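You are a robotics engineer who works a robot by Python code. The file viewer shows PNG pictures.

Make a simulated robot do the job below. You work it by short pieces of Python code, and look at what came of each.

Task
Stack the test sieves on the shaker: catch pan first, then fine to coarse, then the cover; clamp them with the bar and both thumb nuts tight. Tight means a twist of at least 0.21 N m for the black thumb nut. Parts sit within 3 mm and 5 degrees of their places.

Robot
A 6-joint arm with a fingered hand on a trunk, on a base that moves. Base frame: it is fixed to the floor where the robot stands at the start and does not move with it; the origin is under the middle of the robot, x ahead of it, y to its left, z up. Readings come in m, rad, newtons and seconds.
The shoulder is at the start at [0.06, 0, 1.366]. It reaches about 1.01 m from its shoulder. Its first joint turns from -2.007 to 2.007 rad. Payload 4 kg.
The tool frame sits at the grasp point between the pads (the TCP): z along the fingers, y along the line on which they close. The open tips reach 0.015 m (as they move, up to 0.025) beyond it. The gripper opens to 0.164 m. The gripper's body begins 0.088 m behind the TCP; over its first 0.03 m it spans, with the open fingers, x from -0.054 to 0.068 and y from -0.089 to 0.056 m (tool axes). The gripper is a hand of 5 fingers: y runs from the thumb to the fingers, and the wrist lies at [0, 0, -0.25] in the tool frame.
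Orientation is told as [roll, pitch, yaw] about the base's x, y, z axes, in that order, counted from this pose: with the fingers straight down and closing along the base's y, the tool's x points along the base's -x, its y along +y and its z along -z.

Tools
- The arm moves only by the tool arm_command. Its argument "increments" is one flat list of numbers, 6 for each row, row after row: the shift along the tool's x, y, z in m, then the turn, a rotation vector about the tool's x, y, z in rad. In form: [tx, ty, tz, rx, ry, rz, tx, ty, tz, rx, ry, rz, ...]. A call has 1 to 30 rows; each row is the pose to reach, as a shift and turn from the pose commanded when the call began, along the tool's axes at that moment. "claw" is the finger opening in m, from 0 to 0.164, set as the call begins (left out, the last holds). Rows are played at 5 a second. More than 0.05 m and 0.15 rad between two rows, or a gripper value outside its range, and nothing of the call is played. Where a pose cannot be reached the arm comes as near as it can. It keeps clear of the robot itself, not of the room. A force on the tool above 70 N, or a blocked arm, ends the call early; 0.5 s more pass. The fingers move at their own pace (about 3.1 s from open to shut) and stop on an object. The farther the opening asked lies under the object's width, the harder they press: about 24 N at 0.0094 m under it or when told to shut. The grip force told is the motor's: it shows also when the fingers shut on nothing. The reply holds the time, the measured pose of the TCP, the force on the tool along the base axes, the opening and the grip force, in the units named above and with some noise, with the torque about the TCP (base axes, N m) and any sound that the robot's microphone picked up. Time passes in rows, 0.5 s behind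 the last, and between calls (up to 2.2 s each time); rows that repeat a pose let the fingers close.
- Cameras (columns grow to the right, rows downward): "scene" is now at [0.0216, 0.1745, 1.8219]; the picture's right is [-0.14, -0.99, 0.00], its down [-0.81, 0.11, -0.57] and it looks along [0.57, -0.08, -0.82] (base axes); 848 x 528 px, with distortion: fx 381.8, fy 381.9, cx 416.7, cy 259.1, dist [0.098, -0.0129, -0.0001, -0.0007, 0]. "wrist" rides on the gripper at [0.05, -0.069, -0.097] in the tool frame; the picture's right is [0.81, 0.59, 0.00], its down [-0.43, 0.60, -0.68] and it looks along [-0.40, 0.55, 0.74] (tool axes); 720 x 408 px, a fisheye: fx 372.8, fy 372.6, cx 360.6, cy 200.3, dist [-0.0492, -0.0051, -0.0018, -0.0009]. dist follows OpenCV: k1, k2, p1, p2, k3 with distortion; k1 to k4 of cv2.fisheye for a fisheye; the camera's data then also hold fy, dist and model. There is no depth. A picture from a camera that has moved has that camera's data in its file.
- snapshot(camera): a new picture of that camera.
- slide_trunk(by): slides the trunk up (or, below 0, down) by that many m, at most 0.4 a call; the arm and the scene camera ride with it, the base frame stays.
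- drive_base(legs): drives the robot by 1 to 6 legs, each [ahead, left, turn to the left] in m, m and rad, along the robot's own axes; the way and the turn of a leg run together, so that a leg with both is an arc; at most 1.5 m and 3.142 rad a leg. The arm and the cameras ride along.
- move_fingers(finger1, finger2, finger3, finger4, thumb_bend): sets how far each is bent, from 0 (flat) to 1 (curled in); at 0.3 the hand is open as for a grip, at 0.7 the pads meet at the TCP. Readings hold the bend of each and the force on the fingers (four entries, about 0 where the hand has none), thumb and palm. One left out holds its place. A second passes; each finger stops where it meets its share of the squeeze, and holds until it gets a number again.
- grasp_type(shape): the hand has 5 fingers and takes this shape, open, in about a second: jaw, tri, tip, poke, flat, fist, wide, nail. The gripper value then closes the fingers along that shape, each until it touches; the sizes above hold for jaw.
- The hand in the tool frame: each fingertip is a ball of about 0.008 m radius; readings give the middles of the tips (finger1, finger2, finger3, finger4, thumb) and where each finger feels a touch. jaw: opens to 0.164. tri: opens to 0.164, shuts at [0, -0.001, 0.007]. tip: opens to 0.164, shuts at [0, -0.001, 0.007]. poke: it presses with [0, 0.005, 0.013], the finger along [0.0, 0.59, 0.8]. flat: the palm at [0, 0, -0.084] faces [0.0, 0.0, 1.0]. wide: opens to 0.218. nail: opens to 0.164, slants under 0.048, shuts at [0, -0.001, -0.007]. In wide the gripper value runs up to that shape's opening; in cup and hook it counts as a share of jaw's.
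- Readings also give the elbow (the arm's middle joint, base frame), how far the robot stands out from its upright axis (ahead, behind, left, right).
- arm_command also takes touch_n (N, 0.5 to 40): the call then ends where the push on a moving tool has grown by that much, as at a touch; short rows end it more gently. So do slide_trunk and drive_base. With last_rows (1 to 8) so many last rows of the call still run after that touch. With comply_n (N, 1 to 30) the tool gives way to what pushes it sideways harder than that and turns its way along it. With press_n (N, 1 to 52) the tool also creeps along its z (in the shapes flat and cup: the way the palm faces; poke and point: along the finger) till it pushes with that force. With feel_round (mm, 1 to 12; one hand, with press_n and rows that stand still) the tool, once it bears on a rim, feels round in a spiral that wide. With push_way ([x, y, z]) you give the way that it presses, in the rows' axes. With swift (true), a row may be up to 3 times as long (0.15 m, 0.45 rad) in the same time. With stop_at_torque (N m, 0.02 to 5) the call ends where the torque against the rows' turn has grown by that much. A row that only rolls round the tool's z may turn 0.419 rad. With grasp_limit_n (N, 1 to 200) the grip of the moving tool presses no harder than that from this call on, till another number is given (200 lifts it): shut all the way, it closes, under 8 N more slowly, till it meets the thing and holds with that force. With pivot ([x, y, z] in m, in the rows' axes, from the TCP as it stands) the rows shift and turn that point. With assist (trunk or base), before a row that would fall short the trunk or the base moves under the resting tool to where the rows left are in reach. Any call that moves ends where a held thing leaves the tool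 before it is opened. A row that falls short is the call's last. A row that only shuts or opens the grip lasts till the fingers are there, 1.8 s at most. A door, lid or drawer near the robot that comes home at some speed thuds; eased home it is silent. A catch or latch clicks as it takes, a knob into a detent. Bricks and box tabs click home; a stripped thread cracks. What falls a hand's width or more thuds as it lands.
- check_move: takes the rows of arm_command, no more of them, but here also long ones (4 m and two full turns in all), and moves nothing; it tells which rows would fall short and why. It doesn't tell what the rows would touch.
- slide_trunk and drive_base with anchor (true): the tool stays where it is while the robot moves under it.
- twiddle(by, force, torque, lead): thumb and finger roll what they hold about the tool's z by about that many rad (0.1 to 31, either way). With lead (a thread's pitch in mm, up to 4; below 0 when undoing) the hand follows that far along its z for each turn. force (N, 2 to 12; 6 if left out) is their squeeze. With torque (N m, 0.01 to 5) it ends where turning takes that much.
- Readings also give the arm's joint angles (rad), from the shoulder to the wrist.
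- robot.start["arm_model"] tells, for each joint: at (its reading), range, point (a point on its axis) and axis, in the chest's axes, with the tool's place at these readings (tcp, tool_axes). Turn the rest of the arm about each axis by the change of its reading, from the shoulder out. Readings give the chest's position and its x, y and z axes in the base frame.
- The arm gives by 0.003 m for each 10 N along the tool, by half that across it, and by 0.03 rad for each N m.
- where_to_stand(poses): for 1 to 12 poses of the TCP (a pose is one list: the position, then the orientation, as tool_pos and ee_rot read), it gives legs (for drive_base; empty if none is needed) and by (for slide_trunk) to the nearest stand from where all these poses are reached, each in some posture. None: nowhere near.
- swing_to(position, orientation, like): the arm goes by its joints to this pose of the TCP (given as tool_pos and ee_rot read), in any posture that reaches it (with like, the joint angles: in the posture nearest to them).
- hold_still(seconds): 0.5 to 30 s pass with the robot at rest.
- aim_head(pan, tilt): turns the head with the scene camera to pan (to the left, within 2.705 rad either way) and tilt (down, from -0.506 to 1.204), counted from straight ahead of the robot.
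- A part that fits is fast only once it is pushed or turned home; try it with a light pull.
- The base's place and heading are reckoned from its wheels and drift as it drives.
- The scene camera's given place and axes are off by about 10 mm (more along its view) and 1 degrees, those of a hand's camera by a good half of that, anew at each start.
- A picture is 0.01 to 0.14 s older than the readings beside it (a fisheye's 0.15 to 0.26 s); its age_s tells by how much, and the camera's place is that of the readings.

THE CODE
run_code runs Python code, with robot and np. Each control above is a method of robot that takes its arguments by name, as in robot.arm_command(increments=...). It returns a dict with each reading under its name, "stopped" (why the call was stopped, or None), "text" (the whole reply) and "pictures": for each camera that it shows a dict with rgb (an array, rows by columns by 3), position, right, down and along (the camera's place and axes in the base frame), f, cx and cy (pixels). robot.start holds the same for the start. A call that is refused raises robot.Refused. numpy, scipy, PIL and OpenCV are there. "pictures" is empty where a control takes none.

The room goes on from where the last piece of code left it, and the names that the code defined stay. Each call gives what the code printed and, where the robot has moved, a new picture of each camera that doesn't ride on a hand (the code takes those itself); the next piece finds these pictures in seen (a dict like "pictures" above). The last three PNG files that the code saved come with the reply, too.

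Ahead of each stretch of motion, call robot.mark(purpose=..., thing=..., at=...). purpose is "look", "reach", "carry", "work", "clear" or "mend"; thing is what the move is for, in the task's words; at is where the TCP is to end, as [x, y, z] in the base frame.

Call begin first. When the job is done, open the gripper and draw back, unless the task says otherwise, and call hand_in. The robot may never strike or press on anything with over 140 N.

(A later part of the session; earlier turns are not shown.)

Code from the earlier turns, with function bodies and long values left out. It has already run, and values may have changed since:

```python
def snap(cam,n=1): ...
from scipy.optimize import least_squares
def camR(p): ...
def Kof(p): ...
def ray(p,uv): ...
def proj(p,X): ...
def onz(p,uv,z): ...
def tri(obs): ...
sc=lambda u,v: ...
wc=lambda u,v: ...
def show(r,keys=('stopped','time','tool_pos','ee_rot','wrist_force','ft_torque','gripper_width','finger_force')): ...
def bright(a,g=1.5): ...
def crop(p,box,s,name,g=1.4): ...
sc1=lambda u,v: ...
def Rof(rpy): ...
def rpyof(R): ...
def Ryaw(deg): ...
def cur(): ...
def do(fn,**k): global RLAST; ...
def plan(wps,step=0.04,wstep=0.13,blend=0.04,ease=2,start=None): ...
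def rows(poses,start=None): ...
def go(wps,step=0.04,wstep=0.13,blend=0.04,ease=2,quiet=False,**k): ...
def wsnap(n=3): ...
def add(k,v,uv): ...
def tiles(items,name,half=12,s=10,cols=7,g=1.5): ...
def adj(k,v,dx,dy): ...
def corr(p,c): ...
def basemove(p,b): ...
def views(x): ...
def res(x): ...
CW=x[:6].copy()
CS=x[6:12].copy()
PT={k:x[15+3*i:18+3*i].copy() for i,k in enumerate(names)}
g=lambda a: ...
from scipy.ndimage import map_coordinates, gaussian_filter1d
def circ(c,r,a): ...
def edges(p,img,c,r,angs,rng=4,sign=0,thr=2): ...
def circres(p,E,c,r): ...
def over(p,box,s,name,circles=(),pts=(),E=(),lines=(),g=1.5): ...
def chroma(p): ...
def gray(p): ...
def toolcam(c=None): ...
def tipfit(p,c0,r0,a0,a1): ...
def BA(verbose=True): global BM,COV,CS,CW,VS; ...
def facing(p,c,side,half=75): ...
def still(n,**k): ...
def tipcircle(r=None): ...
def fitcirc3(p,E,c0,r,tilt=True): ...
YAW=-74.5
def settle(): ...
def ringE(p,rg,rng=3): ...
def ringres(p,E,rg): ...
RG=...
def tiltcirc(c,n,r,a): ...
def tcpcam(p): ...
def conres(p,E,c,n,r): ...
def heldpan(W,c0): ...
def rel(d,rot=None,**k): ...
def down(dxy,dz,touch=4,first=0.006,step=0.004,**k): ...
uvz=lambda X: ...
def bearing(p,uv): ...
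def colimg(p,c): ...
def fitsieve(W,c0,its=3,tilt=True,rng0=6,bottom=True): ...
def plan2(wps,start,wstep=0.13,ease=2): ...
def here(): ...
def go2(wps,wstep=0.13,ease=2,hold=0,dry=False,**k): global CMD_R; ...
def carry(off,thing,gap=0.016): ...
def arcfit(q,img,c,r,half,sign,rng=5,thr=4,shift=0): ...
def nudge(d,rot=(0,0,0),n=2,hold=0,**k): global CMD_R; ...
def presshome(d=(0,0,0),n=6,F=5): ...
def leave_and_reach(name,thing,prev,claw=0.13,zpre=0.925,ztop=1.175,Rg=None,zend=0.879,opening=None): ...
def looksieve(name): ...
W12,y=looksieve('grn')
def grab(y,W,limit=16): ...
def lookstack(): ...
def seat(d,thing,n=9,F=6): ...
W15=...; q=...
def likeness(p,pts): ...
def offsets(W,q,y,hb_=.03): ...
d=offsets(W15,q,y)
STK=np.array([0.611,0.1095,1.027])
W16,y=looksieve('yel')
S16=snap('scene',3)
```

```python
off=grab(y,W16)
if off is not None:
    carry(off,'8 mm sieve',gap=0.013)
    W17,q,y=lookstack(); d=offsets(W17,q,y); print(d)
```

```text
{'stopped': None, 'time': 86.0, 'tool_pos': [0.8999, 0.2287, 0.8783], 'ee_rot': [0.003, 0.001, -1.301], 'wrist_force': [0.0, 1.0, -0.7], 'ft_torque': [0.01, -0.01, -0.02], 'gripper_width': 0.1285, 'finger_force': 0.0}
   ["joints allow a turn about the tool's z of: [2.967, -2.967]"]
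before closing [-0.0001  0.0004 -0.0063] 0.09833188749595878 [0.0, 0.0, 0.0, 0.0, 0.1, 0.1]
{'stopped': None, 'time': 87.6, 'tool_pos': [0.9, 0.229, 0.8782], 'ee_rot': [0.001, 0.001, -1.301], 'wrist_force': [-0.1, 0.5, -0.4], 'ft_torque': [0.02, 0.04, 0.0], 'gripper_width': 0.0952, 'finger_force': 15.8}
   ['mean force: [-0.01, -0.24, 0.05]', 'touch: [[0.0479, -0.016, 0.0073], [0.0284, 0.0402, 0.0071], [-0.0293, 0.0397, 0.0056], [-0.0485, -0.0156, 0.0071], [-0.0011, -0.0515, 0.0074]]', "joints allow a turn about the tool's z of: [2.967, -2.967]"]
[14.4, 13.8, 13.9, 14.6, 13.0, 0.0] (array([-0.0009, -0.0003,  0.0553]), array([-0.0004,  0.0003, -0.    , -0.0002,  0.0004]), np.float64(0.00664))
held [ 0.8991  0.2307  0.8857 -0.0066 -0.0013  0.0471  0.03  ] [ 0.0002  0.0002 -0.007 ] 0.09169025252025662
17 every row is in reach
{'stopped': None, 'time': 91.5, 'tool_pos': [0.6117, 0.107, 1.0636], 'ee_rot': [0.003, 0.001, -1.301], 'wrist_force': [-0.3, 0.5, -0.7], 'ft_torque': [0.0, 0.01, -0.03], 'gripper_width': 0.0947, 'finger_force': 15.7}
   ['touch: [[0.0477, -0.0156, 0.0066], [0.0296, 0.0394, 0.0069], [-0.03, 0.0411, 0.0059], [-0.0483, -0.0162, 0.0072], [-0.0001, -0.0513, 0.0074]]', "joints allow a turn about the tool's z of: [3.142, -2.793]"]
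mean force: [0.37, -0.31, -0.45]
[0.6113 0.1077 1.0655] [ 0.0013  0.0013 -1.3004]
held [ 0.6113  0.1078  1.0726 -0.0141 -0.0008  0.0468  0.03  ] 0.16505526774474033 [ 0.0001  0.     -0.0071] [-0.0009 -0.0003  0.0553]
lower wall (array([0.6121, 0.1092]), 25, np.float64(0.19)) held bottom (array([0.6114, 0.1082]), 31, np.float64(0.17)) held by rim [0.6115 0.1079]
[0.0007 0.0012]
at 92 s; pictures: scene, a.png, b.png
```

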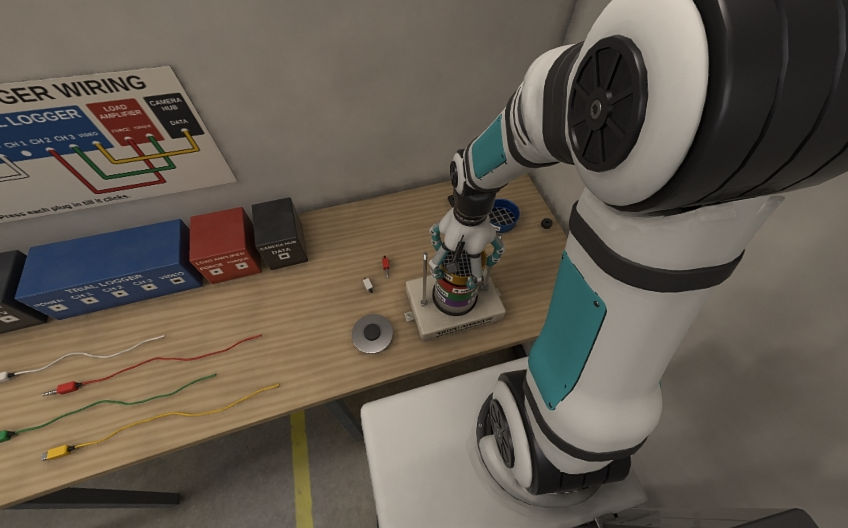

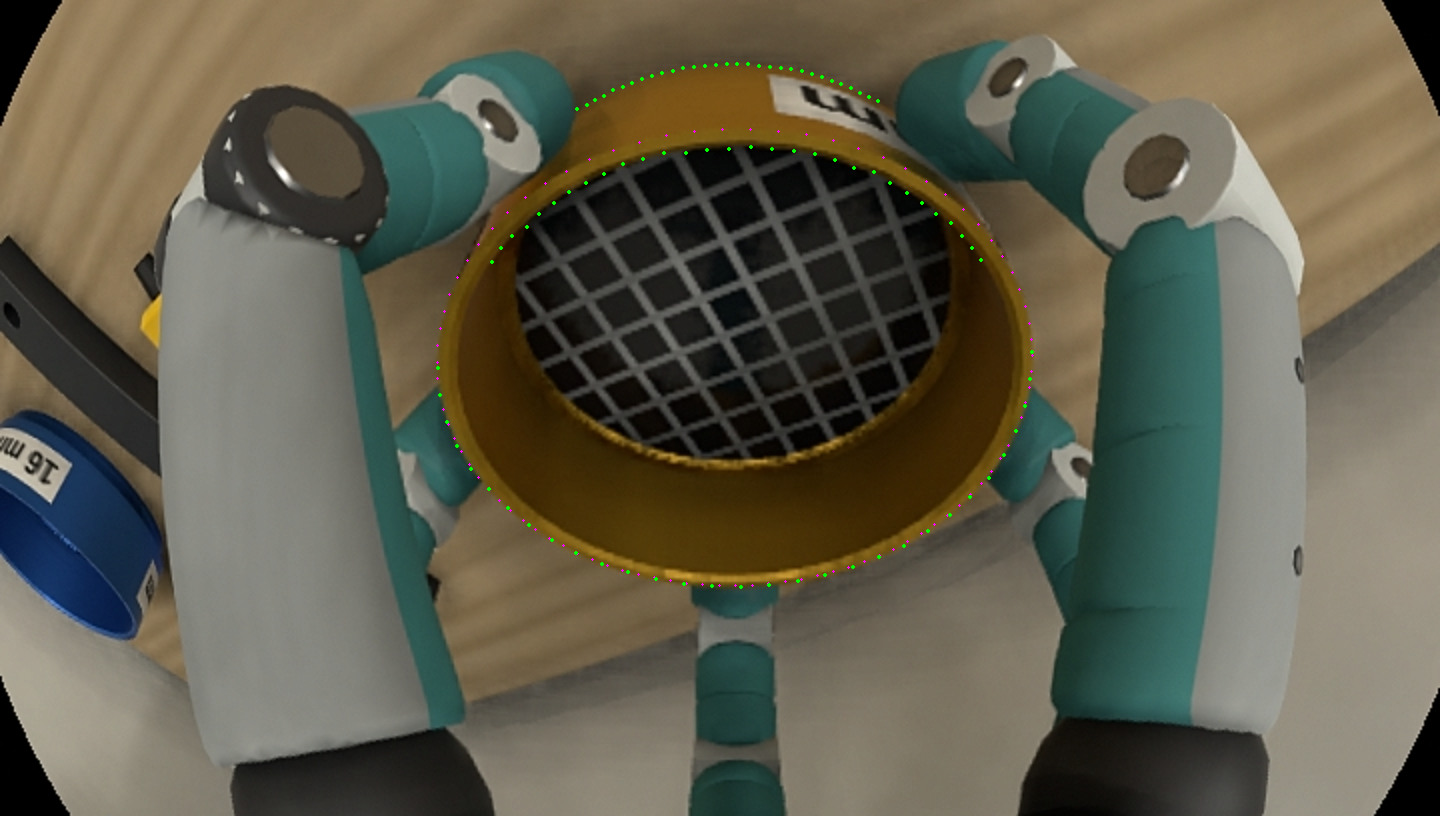

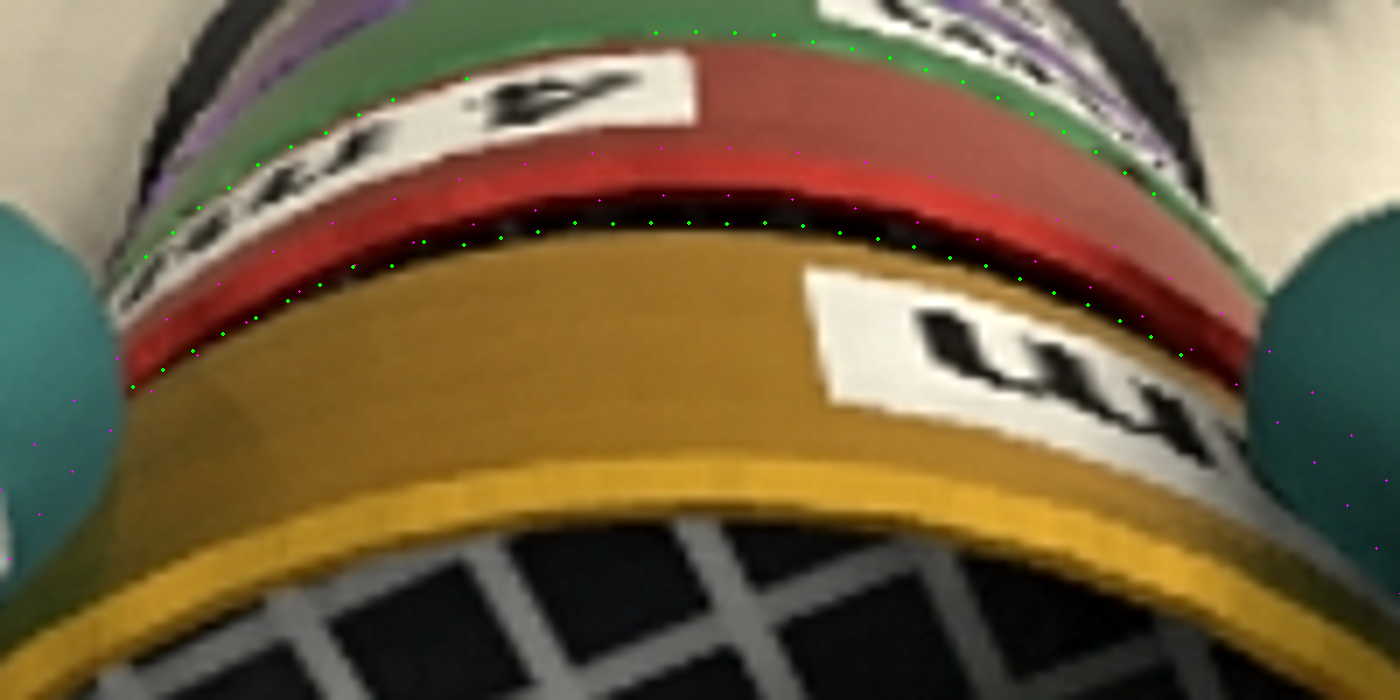

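```python
y=seat([0.0002,0.0012],'8 mm sieve',n=10)
```

```text
{'stopped': None, 'time': 94.1, 'tool_pos': [0.6119, 0.1082, 1.05], 'ee_rot': [0.001, 0.001, -1.301], 'wrist_force': [-0.2, -0.8, 6.1], 'ft_torque': [-0.04, 0.1, -0.01], 'gripper_width': 0.0947, 'finger_force': 15.8}
   ['mean force: [0.07, 0.02, 0.32]', 'touch: [[0.0466, -0.0158, 0.0064], [0.0291, 0.0403, 0.0077], [-0.0298, 0.0408, 0.0063], [-0.0479, -0.0163, 0.0066], [-0.0008, -0.051, 0.0065]]', "joints allow a turn about the tool's z of: [3.142, -2.793]"]
sank 0.015520355406292374
[0.6115 0.1087 1.05  ] [ 0.0014  0.0019 -1.3014] [ 0.6116  0.1089  1.0574 -0.0076  0.0005  0.0469  0.03  ] 0.18506223509558856
at 94 s; pictures: scene, b.png
```

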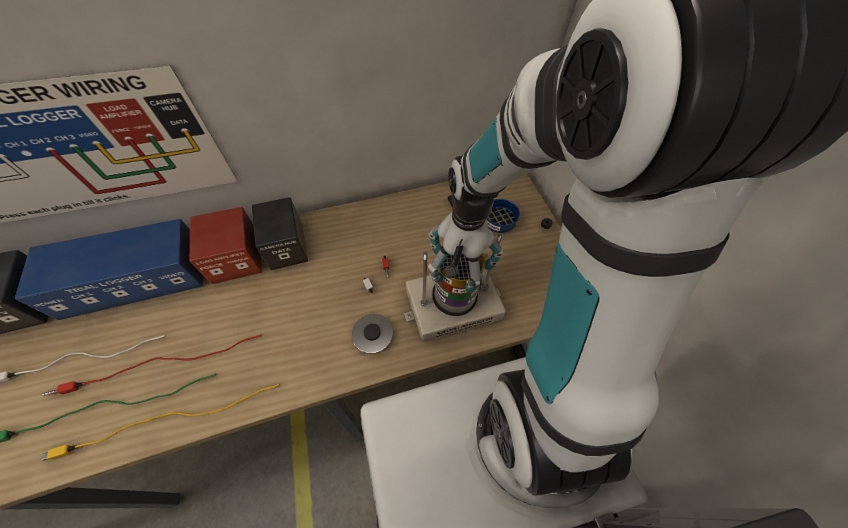

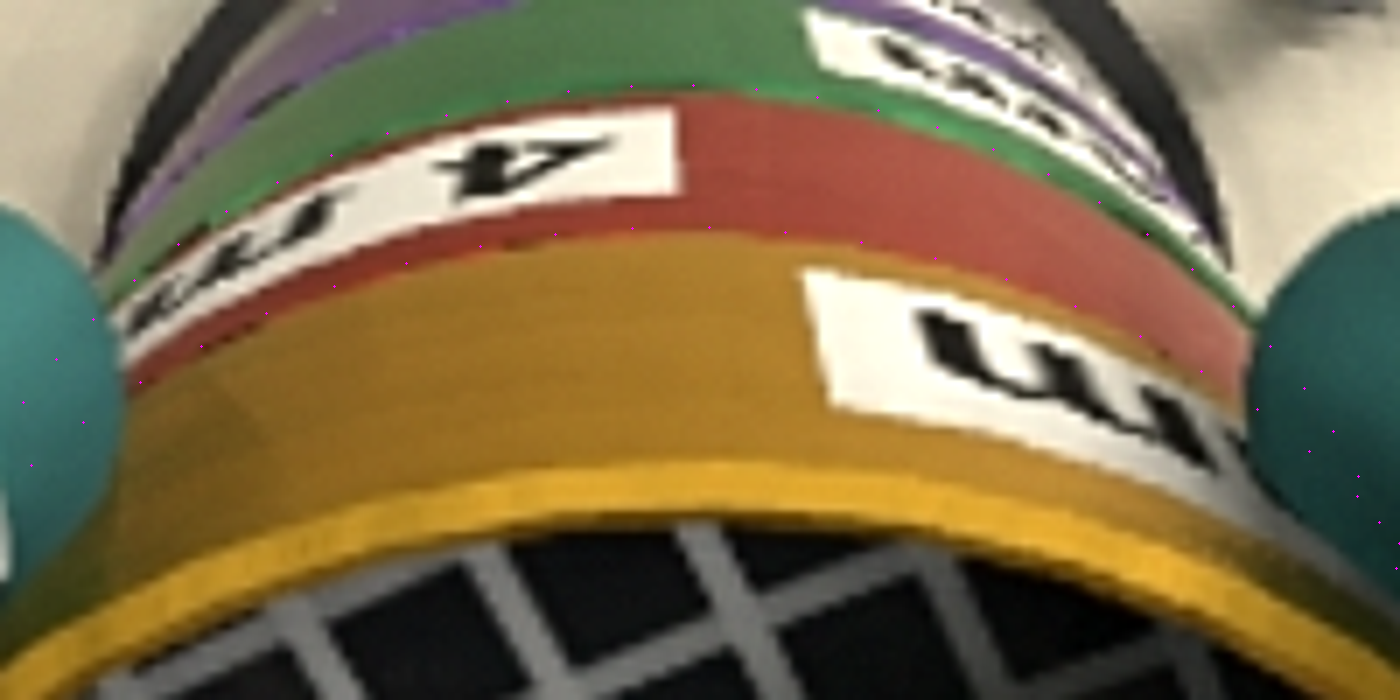

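```python
STK=np.array([0.6113,0.1095,1.057])
leave_and_reach('blue','16 mm sieve','8 mm sieve')
W18,y=looksieve('blue')
S18=snap('scene',3); over(corr(S18,CS),(395,210,515,350),7,'c.png',[(STK,.05)])
```

```text
{'stopped': None, 'time': 96.5, 'tool_pos': [0.6122, 0.1082, 1.0496], 'ee_rot': [0.003, 0.001, -1.301], 'wrist_force': [0.3, 0.1, 0.1], 'ft_torque': [0.0, 0.03, 0.02], 'gripper_width': 0.129, 'finger_force': 0.1}
   ['mean force: [0.01, 0.19, 0.51]', "joints allow a turn about the tool's z of: [3.142, -2.793]"]
16 every row is in reach
{'stopped': None, 'time': 100.7, 'tool_pos': [0.884, -0.0424, 0.9261], 'ee_rot': [0.003, 0.001, -1.301], 'wrist_force': [1.2, 0.5, -1.3], 'ft_torque': [-0.02, 0.03, -0.04], 'gripper_width': 0.1291, 'finger_force': 0.1}
   ["joints allow a turn about the tool's z of: [3.316, -2.443]"]
[ 0.8837 -0.0408  0.9258] [ 0.003   0.0044 -1.3001] 
 [ 0.8825 -0.043   0.8851 -0.      0.      0.0469  0.03  ] 0.0907423665106391 [-0.0019 -0.0019  0.0407]
at 101 s; pictures: scene, a.png, c.png
```

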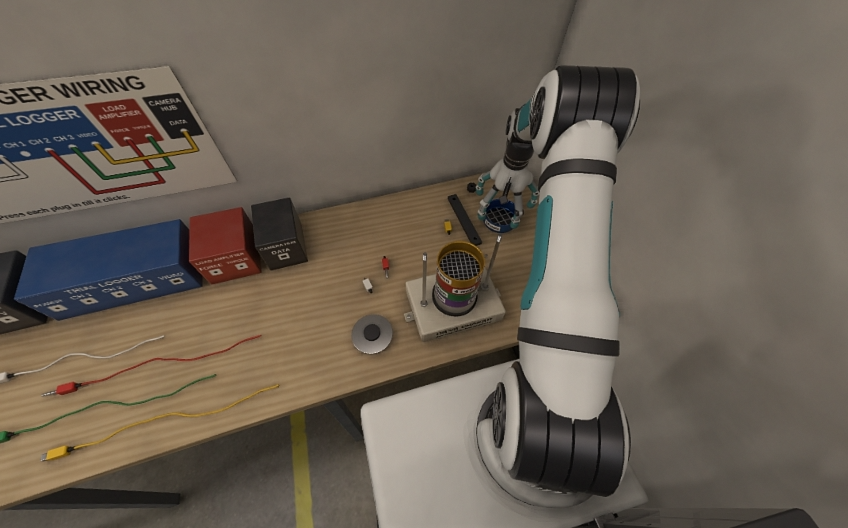

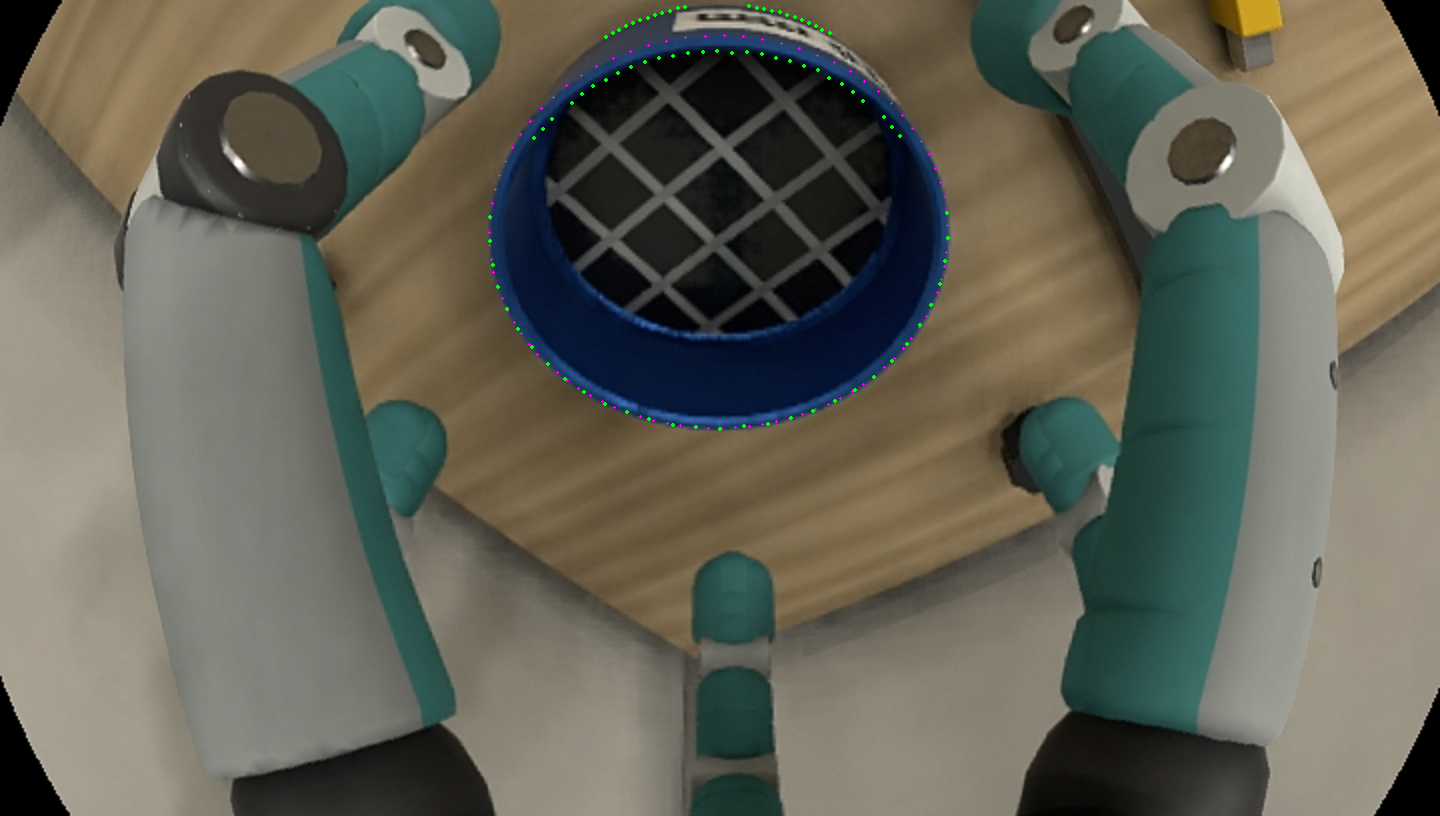

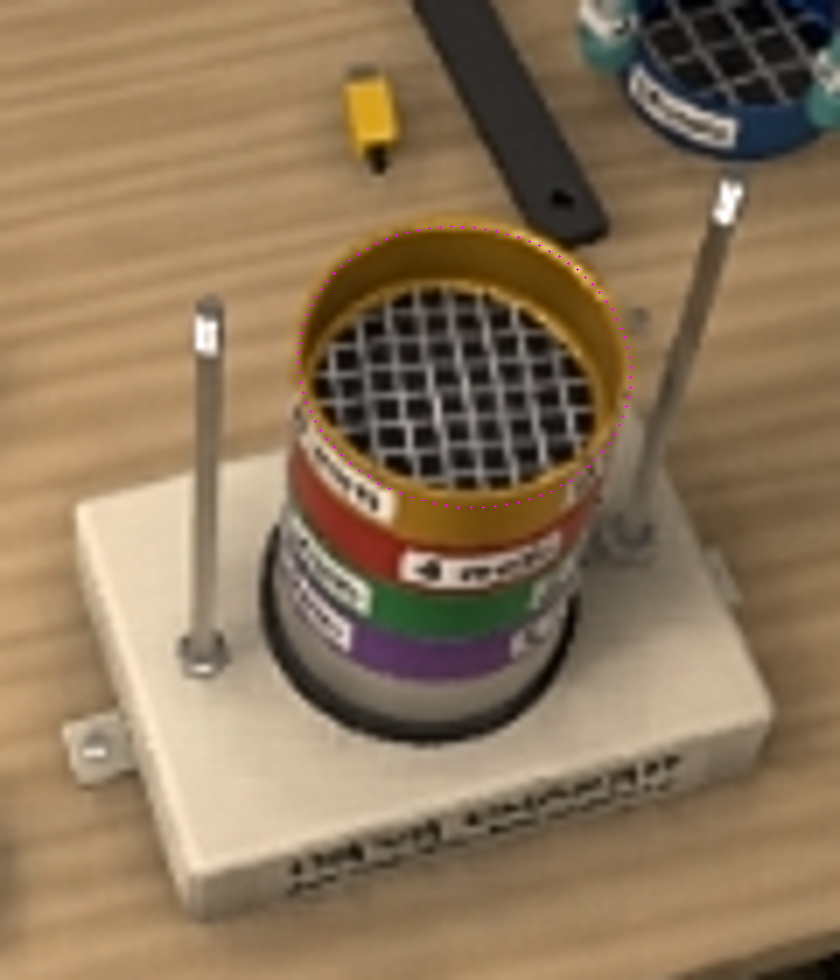

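```python
def stacklean(S,ztop):
    q=corr(S,CS); a=S['rgb'].astype(float); ch=a/(a.sum(2,keepdims=True)+12)
    print('ring',arcfit(q,gray(S),np.r_[.6113,.1116,RG[5]],RG[3],70,1,2)[:3])
    for z in np.arange(0.937,ztop-.01,.03):
        c=np.array([.6113,.1105,z]); C=likeness(q,circ(c+[0,0,.004],.05,facing(q,c,'near',20)))
        print(round(z,3),arcfit(q,C,c,.05,70,-1,2,thr=3)[:3])
    c=np.array([.6113,.1105,ztop]); C=colimg(q,c); E=edges(q,C,c,.05,facing(q,c,'far',90),3,-1,4)
    f=least_squares(lambda u:circres(q,E,[u[0],u[1],ztop],u[2]),[*c[:2],.05],loss='cauchy',f_scale=.3,x_scale=.001); print('top',f.x)
stacklean(S18,1.057)
off=grab(y,W18)
if off is not None:
    carry(off,'16 mm sieve',gap=0.012)
    W19,q,y=lookstack(); d=offsets(W19,q,y); print(d)
```

```text
ring (array([0.6117, 0.1119]), 31, np.float64(0.05))
0.937 (array([0.611 , 0.1114]), 21, np.float64(0.09))
0.967 (array([0.6107, 0.1104]), 21, np.float64(0.08))
0.997 (array([0.6104, 0.1119]), 29, np.float64(0.2))
1.027 (array([0.6111, 0.111 ]), 24, np.float64(0.19))
top [0.6137 0.1106 0.0487]
{'stopped': None, 'time': 102.4, 'tool_pos': [0.8821, -0.045, 0.8772], 'ee_rot': [0.003, 0.003, -1.301], 'wrist_force': [-0.3, 0.5, 0.8], 'ft_torque': [-0.01, 0.0, -0.01], 'gripper_width': 0.1291, 'finger_force': 0.1}
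   ["joints allow a turn about the tool's z of: [3.316, -2.443]"]
before closing [ 0.0003  0.0012 -0.0049] 0.05533279588131046 [0.0, 0.1, 0.0, 0.1, 0.0, 0.1]
{'stopped': None, 'time': 104.2, 'tool_pos': [0.8818, -0.0449, 0.877], 'ee_rot': [0.003, 0.003, -1.301], 'wrist_force': [-0.1, -0.4, -0.1], 'ft_torque': [-0.01, -0.01, -0.01], 'gripper_width': 0.0946, 'finger_force': 15.8}
   ['mean force: [-0.14, -0.01, 0.28]', 'touch: [[0.0486, -0.0159, 0.0061], [0.0298, 0.0403, 0.0063], [-0.0288, 0.0411, 0.0071], [-0.0482, -0.0172, 0.0068], [-0.0001, -0.0493, 0.0052]]', "joints allow a turn about the tool's z of: [3.316, -2.443]"]
[14.6, 14.3, 14.5, 14.1, 13.1, 0.1] (array([0.0012, 0.0004, 0.0553]), array([-0.0003,  0.0003, -0.0002, -0.    ,  0.0002]), np.float64(0.006279999999999999))
held [ 0.8816 -0.0443  0.8849 -0.0039  0.      0.0473  0.03  ] [ 0.0002  0.0003 -0.0084] 0.0715426162967367
17 every row is in reach
{'stopped': None, 'time': 108.8, 'tool_pos': [0.6119, 0.1094, 1.0908], 'ee_rot': [0.003, 0.001, -1.301], 'wrist_force': [-1.0, 0.6, -1.5], 'ft_torque': [-0.01, -0.02, 0.02], 'gripper_width': 0.094, 'finger_force': 15.6}
   ['touch: [[0.0472, -0.0145, 0.0058], [0.0312, 0.0409, 0.0075], [-0.0283, 0.0413, 0.0063], [-0.0472, -0.0156, 0.0069], [0.0001, -0.0506, 0.0061]]', "joints allow a turn about the tool's z of: [3.142, -2.793]"]
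mean force: [0.23, -0.18, -0.96]
[0.6114 0.1075 1.0914] [ 0.002   0.0026 -1.2983]
held [ 0.6119  0.1082  1.1    -0.0037 -0.003   0.0472  0.03  ] 0.11676850060690636 [ 0.0005  0.0007 -0.0086] [0.0008 0.0008 0.0554]
lower wall (array([0.6123, 0.1083]), 28, np.float64(0.16)) held bottom (array([0.6117, 0.1084]), 31, np.float64(0.21)) held by rim [0.612  0.1082]
[0.0005 0.    ]
at 109 s; pictures: scene, a.png, b.png
```

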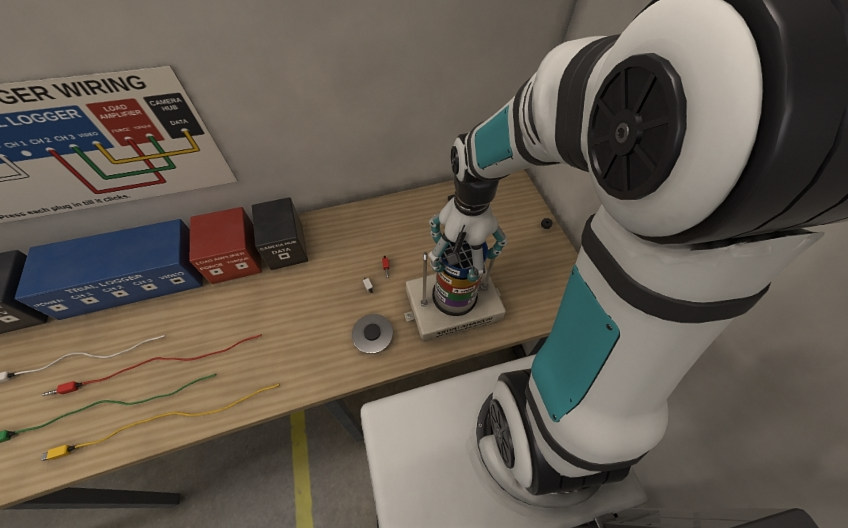

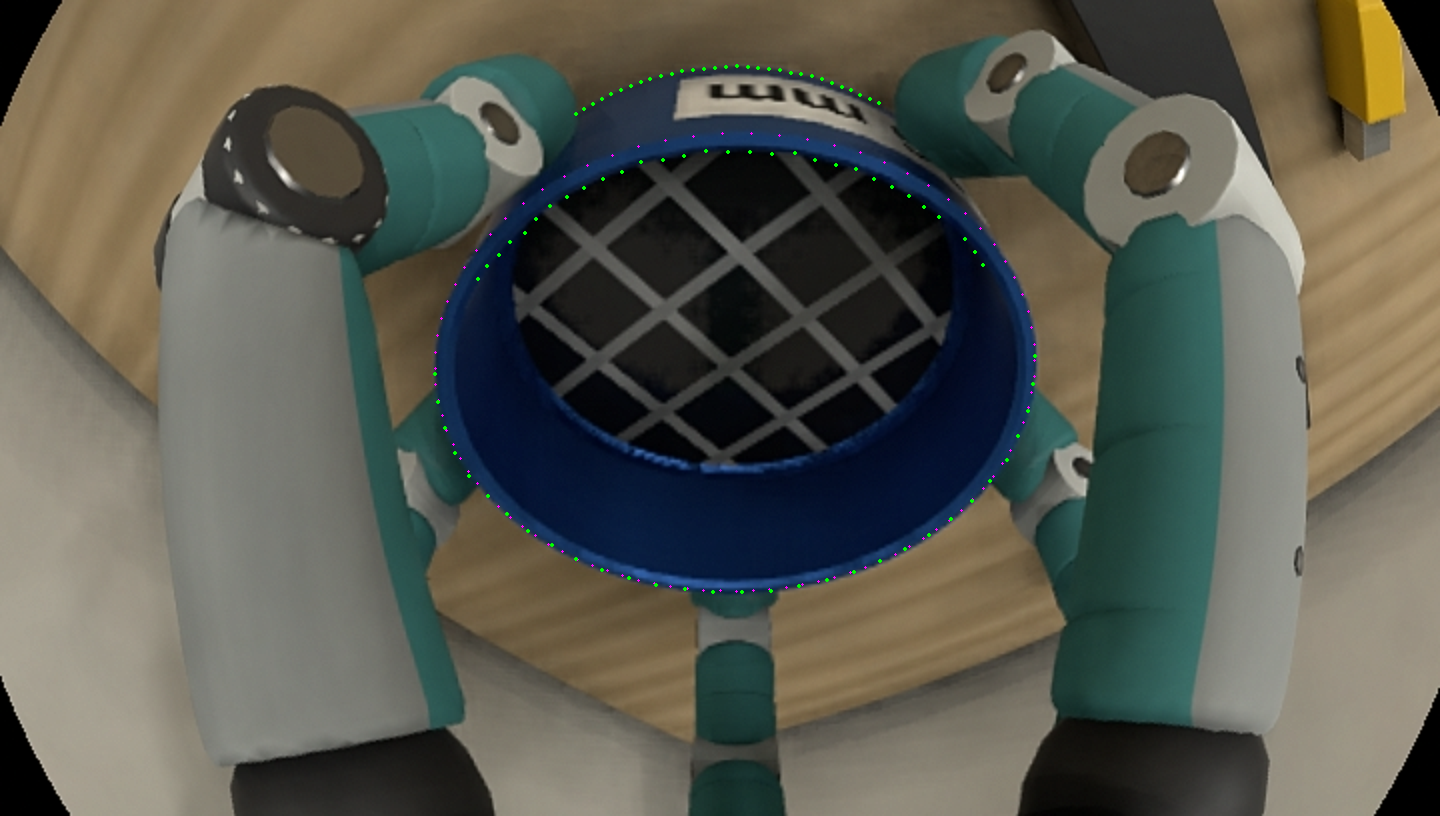

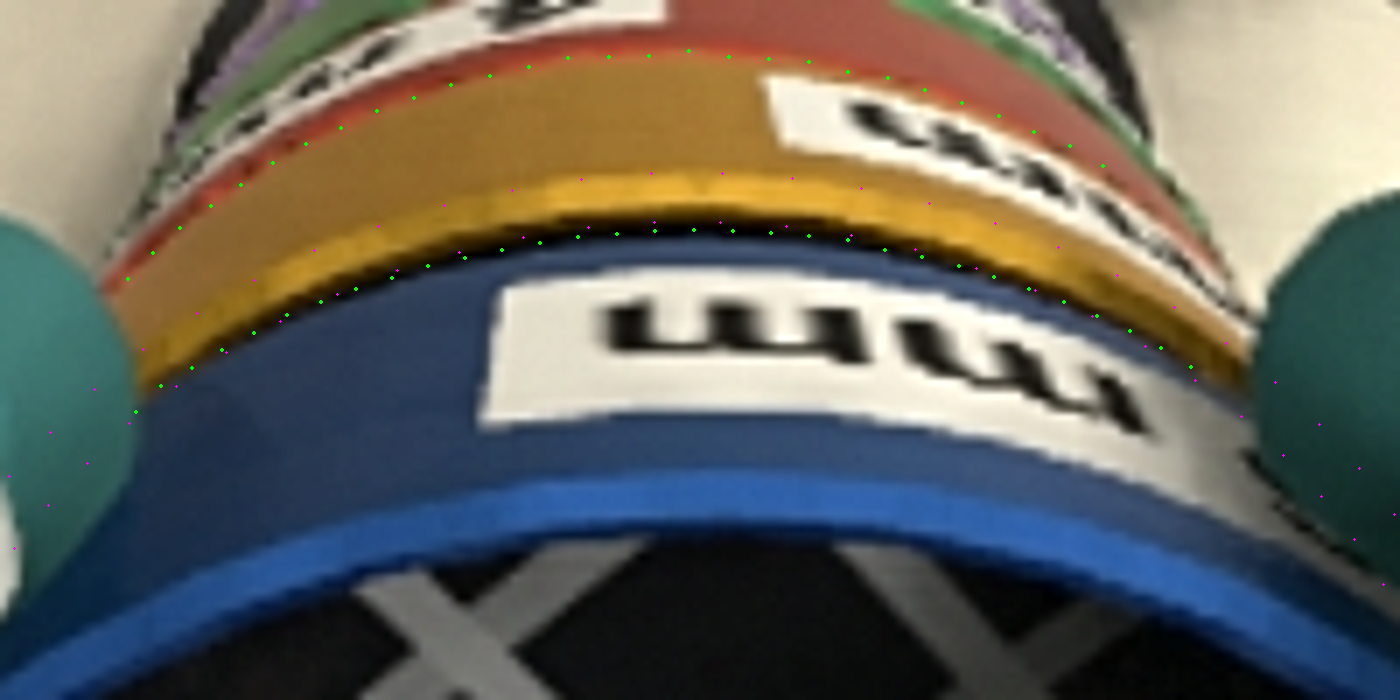

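```python
y=seat([-0.0003,0.0005],'16 mm sieve',n=9)
# cover geometry from the views so far
q=corr(W12,CW)
over(q,(0,0,180,120),7,'a.png',[(PT['knob'],.02),(PT['knob']-[0,0,.008],.05)])
over(VS['S1'],(345,308,400,360),16,'c.png',[(PT['knob'],.02),(PT['knob']-[0,0,.008],.05)])
```

```text
{'stopped': None, 'time': 111.3, 'tool_pos': [0.6118, 0.1081, 1.0776], 'ee_rot': [0.003, 0.001, -1.301], 'wrist_force': [1.4, 0.0, 6.3], 'ft_torque': [-0.03, 0.14, -0.03], 'gripper_width': 0.094, 'finger_force': 16.2}
   ['mean force: [-0.03, -0.25, 0.13]', 'touch: [[0.0479, -0.0153, 0.0063], [0.0289, 0.041, 0.0078], [-0.0287, 0.0413, 0.006], [-0.0472, -0.016, 0.0073], [0.0003, -0.0504, 0.006]]', "joints allow a turn about the tool's z of: [3.142, -2.793]"]
sank 0.01355982645474918
[0.6127 0.109  1.0778] [ 0.0032  0.0016 -1.3008] [ 0.6128  0.1096  1.0866 -0.006   0.0005  0.0469  0.03  ] 0.1052807749417281
at 111 s; pictures: scene, b.png, a.png, c.png
```

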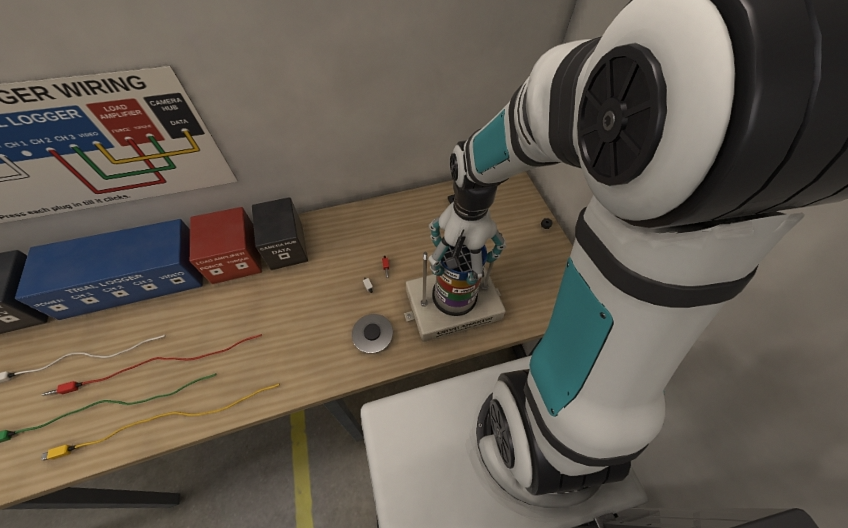

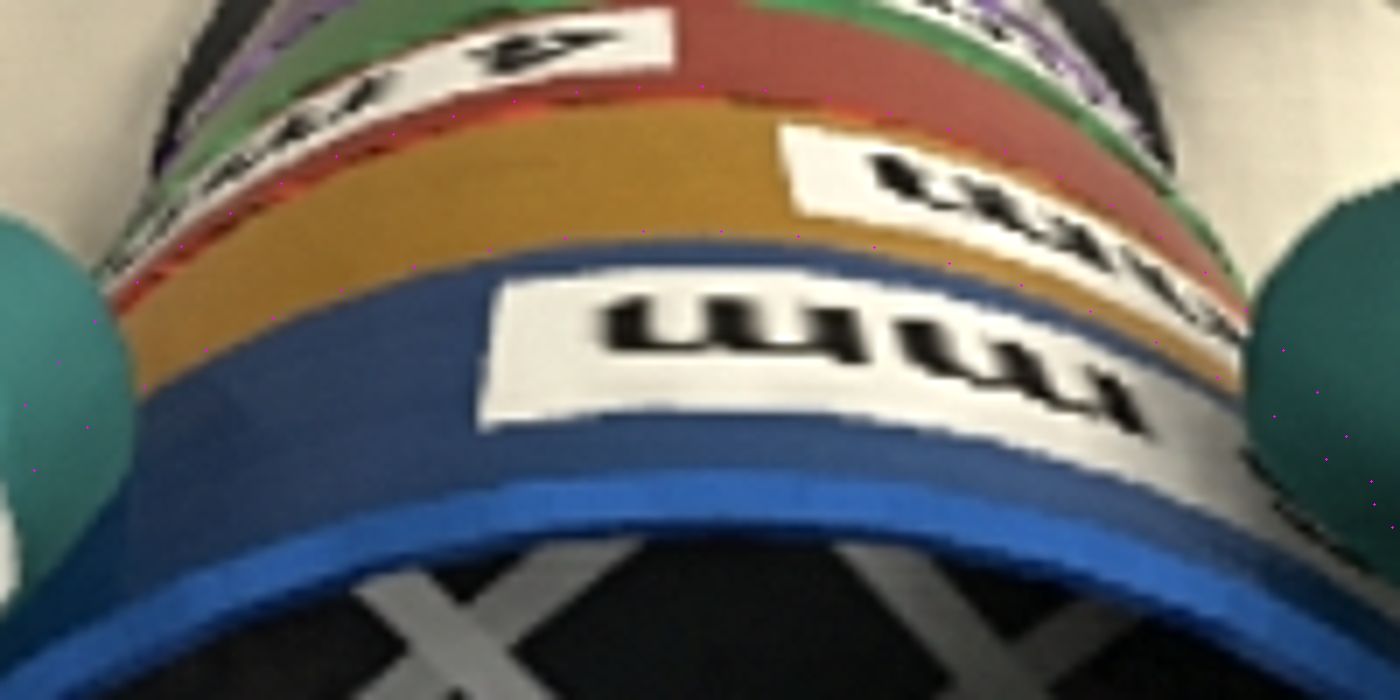

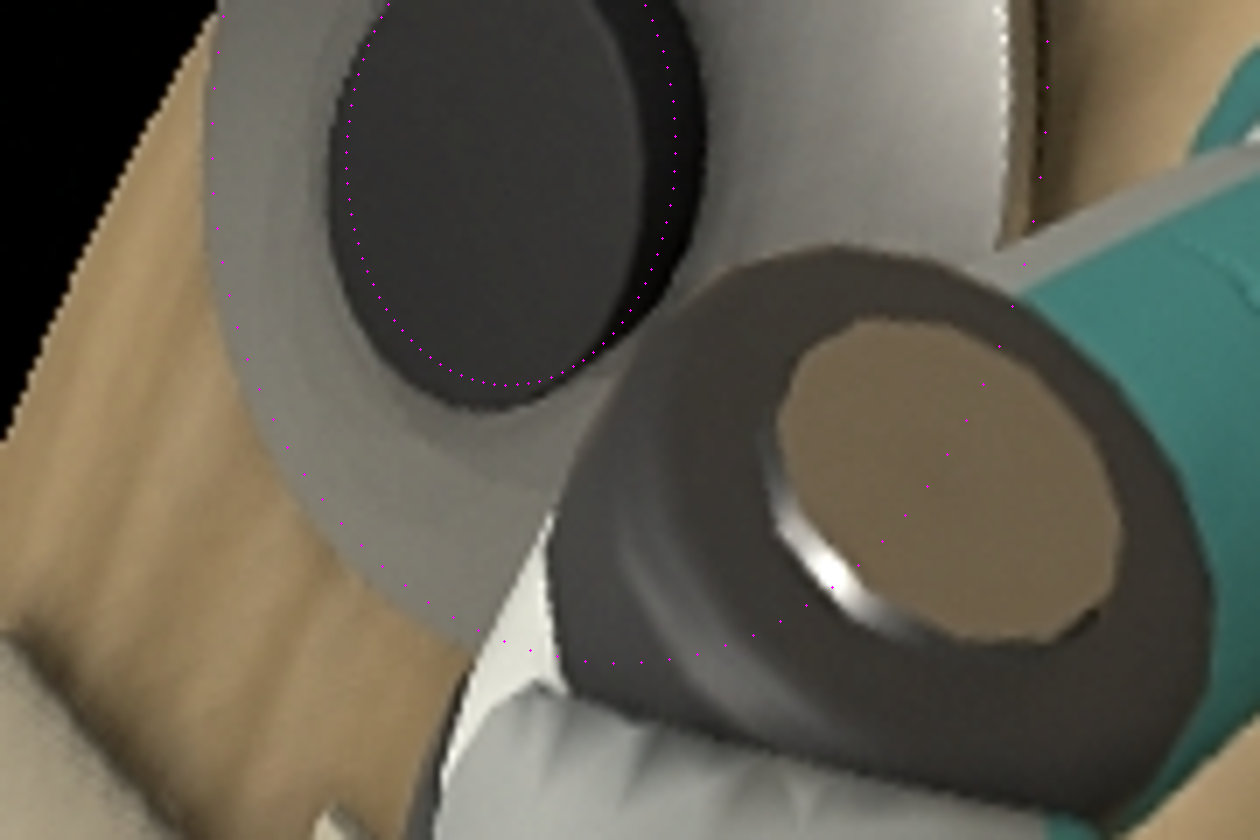

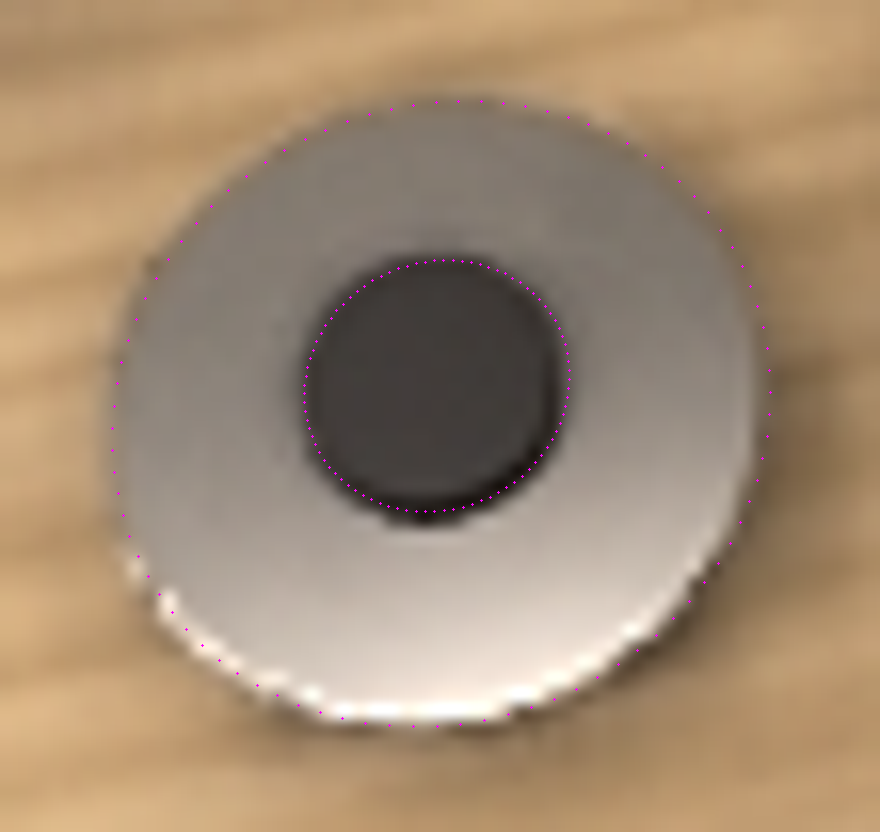

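```python
STK=np.array([0.612,0.1095,1.087])
t,R=here(); c=PT['knob']+[-.001,.001,0]
robot.mark(purpose='clear',thing='16 mm sieve',at=[t[0],t[1],1.175])
r=still(2,claw=0.13); show(r)
t,R=here()
w=[(np.r_[t[:2],1.18],Ryaw(YAW),.04,.03),(np.r_[c[:2],1.18],None,.045,.045),([c[0],c[1],0.905],None,.042,0)]
ps,txt=go2(w,dry=True); print(txt.split('\n')[0])
for p_,_ in ps: print(p_,round(np.linalg.norm((p_-PT['rodtopL'])[:2]),3))
if r['finger_force']<1 and 'every row' in txt:
    robot.mark(purpose='reach',thing='cover',at=[c[0],c[1],0.865])
    go2(w); settle()
    W20=wsnap(); S20=snap('scene',3); over(corr(W20,CW),(0,0,720,408),2,'a.png',[(PT['knob'],.02),(PT['knob']-[0,0,.008],.05)])
```

```text
{'stopped': None, 'time': 113.8, 'tool_pos': [0.6122, 0.1082, 1.0773], 'ee_rot': [0.003, 0.001, -1.301], 'wrist_force': [0.4, -0.4, -0.2], 'ft_torque': [0.02, 0.02, 0.02], 'gripper_width': 0.1287, 'finger_force': 0.0}
   ['mean force: [0.12, 0.1, 0.49]', "joints allow a turn about the tool's z of: [3.142, -2.793]"]
every row is in reach
[0.6131 0.1089 1.0932] 0.083
[0.6131 0.1089 1.1243] 0.083
[0.6127 0.1099 1.1624] 0.082
[0.6039 0.1325 1.1798] 0.058
[0.588  0.1731 1.18  ] 0.015
[0.572 0.214 1.18 ] 0.031
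[0.556  0.2548 1.18  ] 0.074
[0.5414 0.2921 1.1764] 0.114
[0.5336 0.3121 1.1556] 0.136
[0.5323 0.3153 1.1178] 0.139
[0.5323 0.3153 1.0769] 0.139
[0.5323 0.3153 1.036 ] 0.139
[0.5323 0.3153 0.995 ] 0.139
[0.5323 0.3153 0.9541] 0.139
[0.5323 0.3153 0.9214] 0.139
[0.5323 0.3153 0.905 ] 0.139
{'stopped': None, 'time': 117.4, 'tool_pos': [0.5309, 0.315, 0.9032], 'ee_rot': [0.003, 0.001, -1.301], 'wrist_force': [-0.2, -0.3, 0.6], 'ft_torque': [-0.01, 0.04, -0.01], 'gripper_width': 0.1288, 'finger_force': 0.0}
   ["joints allow a turn about the tool's z of: [2.443, -3.491]"]
at 118 s; pictures: scene, a.png
```

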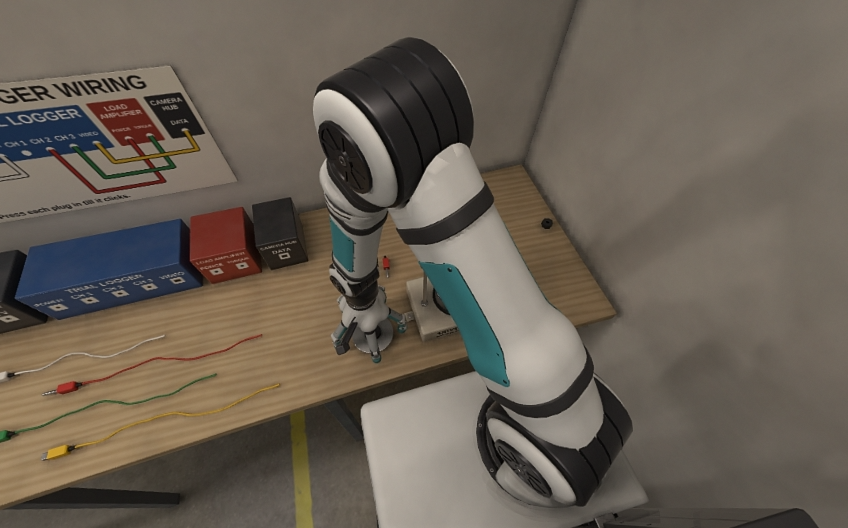

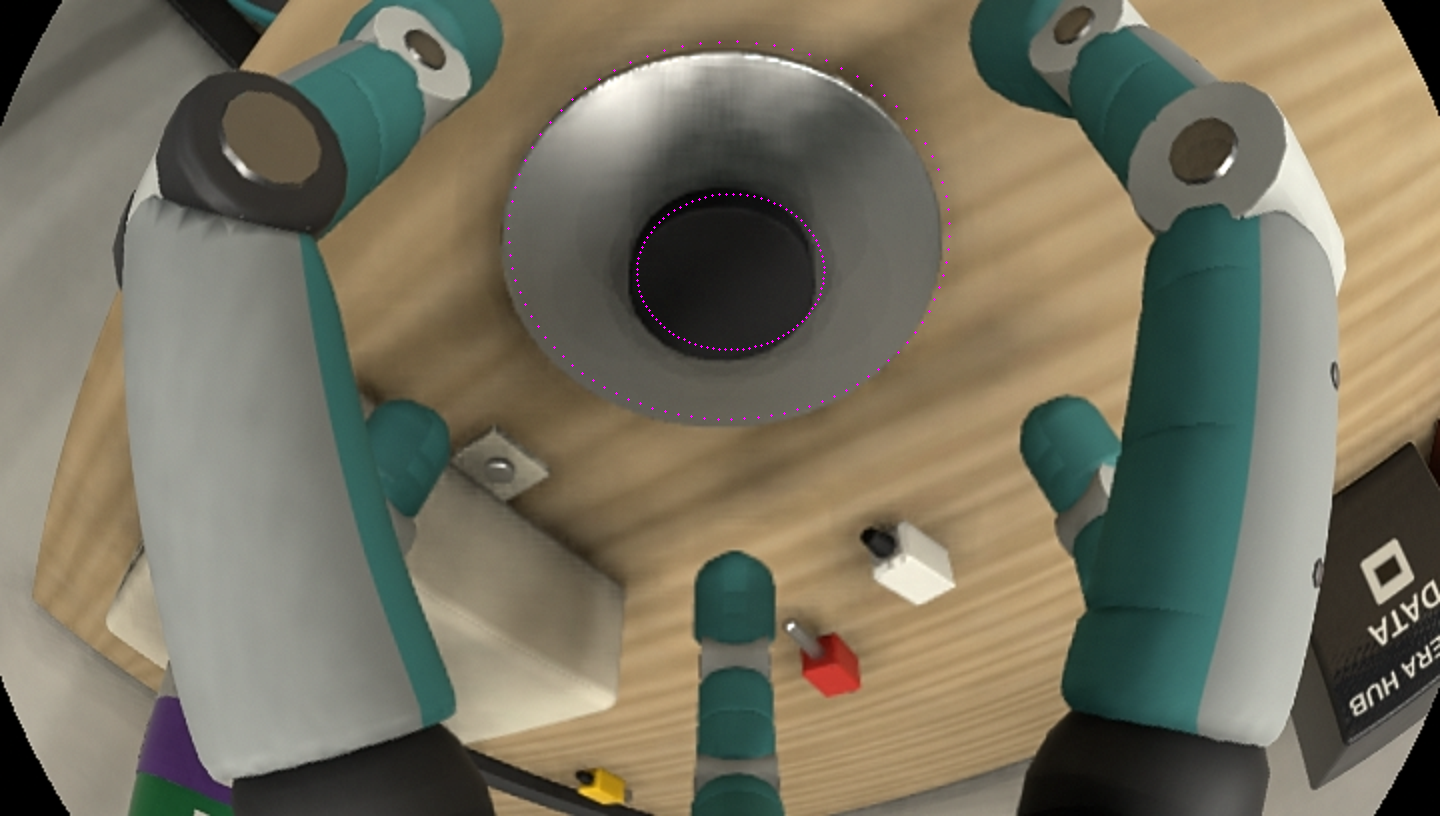

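```python
def fitcover(W,c0,rng=7):
    q=corr(W,CW); G=gray(W); C=chroma(W); y=np.r_[c0,.02,.008]
    for it in range(3):
        c=y[:3]; rg=rng if it==0 else 2.5
        Eo=edges(q,C,c,.05,facing(q,c,'far',115),rg,1,2)
        Ek=edges(q,G,c+[0,0,y[4]],y[3],facing(q,c,'far',85),rg,1,5)
        Eb=edges(q,G,c,y[3],facing(q,c,'near',70),rg,1,2)
        n=[0,0,1]
        f=least_squares(lambda y:np.r_[conres(q,Eo,y[:3],n,.05),conres(q,Ek,y[:3]+[0,0,y[4]],n,y[3]),conres(q,Eb,y[:3],n,y[3])],y,loss='soft_l1',f_scale=.2,x_scale=.001); y=f.x
    return y,np.median(abs(f.fun)),np.vstack([Eo,Ek,Eb])
y,m,E=fitcover(W20,PT['knob']+[0,-.002,-.008]); t,R=tcpcam(W20); print(y,m,t,W20['tcp'],R.T@(y[:3]-t))
over(corr(W20,CW),(240,10,480,220),5,'a.png',[(y[:3],.05),(y[:3]+[0,0,y[4]],y[3])],E=E)
q=corr(W20,CW); print('tab',uvz(onz(q,wc(549,473),.849)),uvz(onz(q,wc(495,427),.849)),'shaker foot',onz(q,wc(624,588),.848),uvz(y[:3]))
f=least_squares(lambda z:proj(q,[z[0],z[1],z[2]])-wc(624,588),[.65,.23,.848]);
print(tri([(q,wc(499,467)),(VS['S1'],sc1(570,757))]))
```

```text
[0.5345 0.3117 0.8575 0.02   0.0085] 0.07858902610190233 [0.531  0.3151 0.9033] [0.5309 0.315  0.9034] [-0.0043  0.0023  0.0458]
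tab [0.6298 0.0685 0.849 ] [0.6061 0.0697 0.849 ] shaker foot [0.6558 0.2264 0.848 ] [0.5983 0.1575 0.8575]
(array([0.5763, 0.2251, 0.8545]), [array([0.4, 0.4]), array([0.1, 0.1])])
at 118 s; pictures: a.png
```

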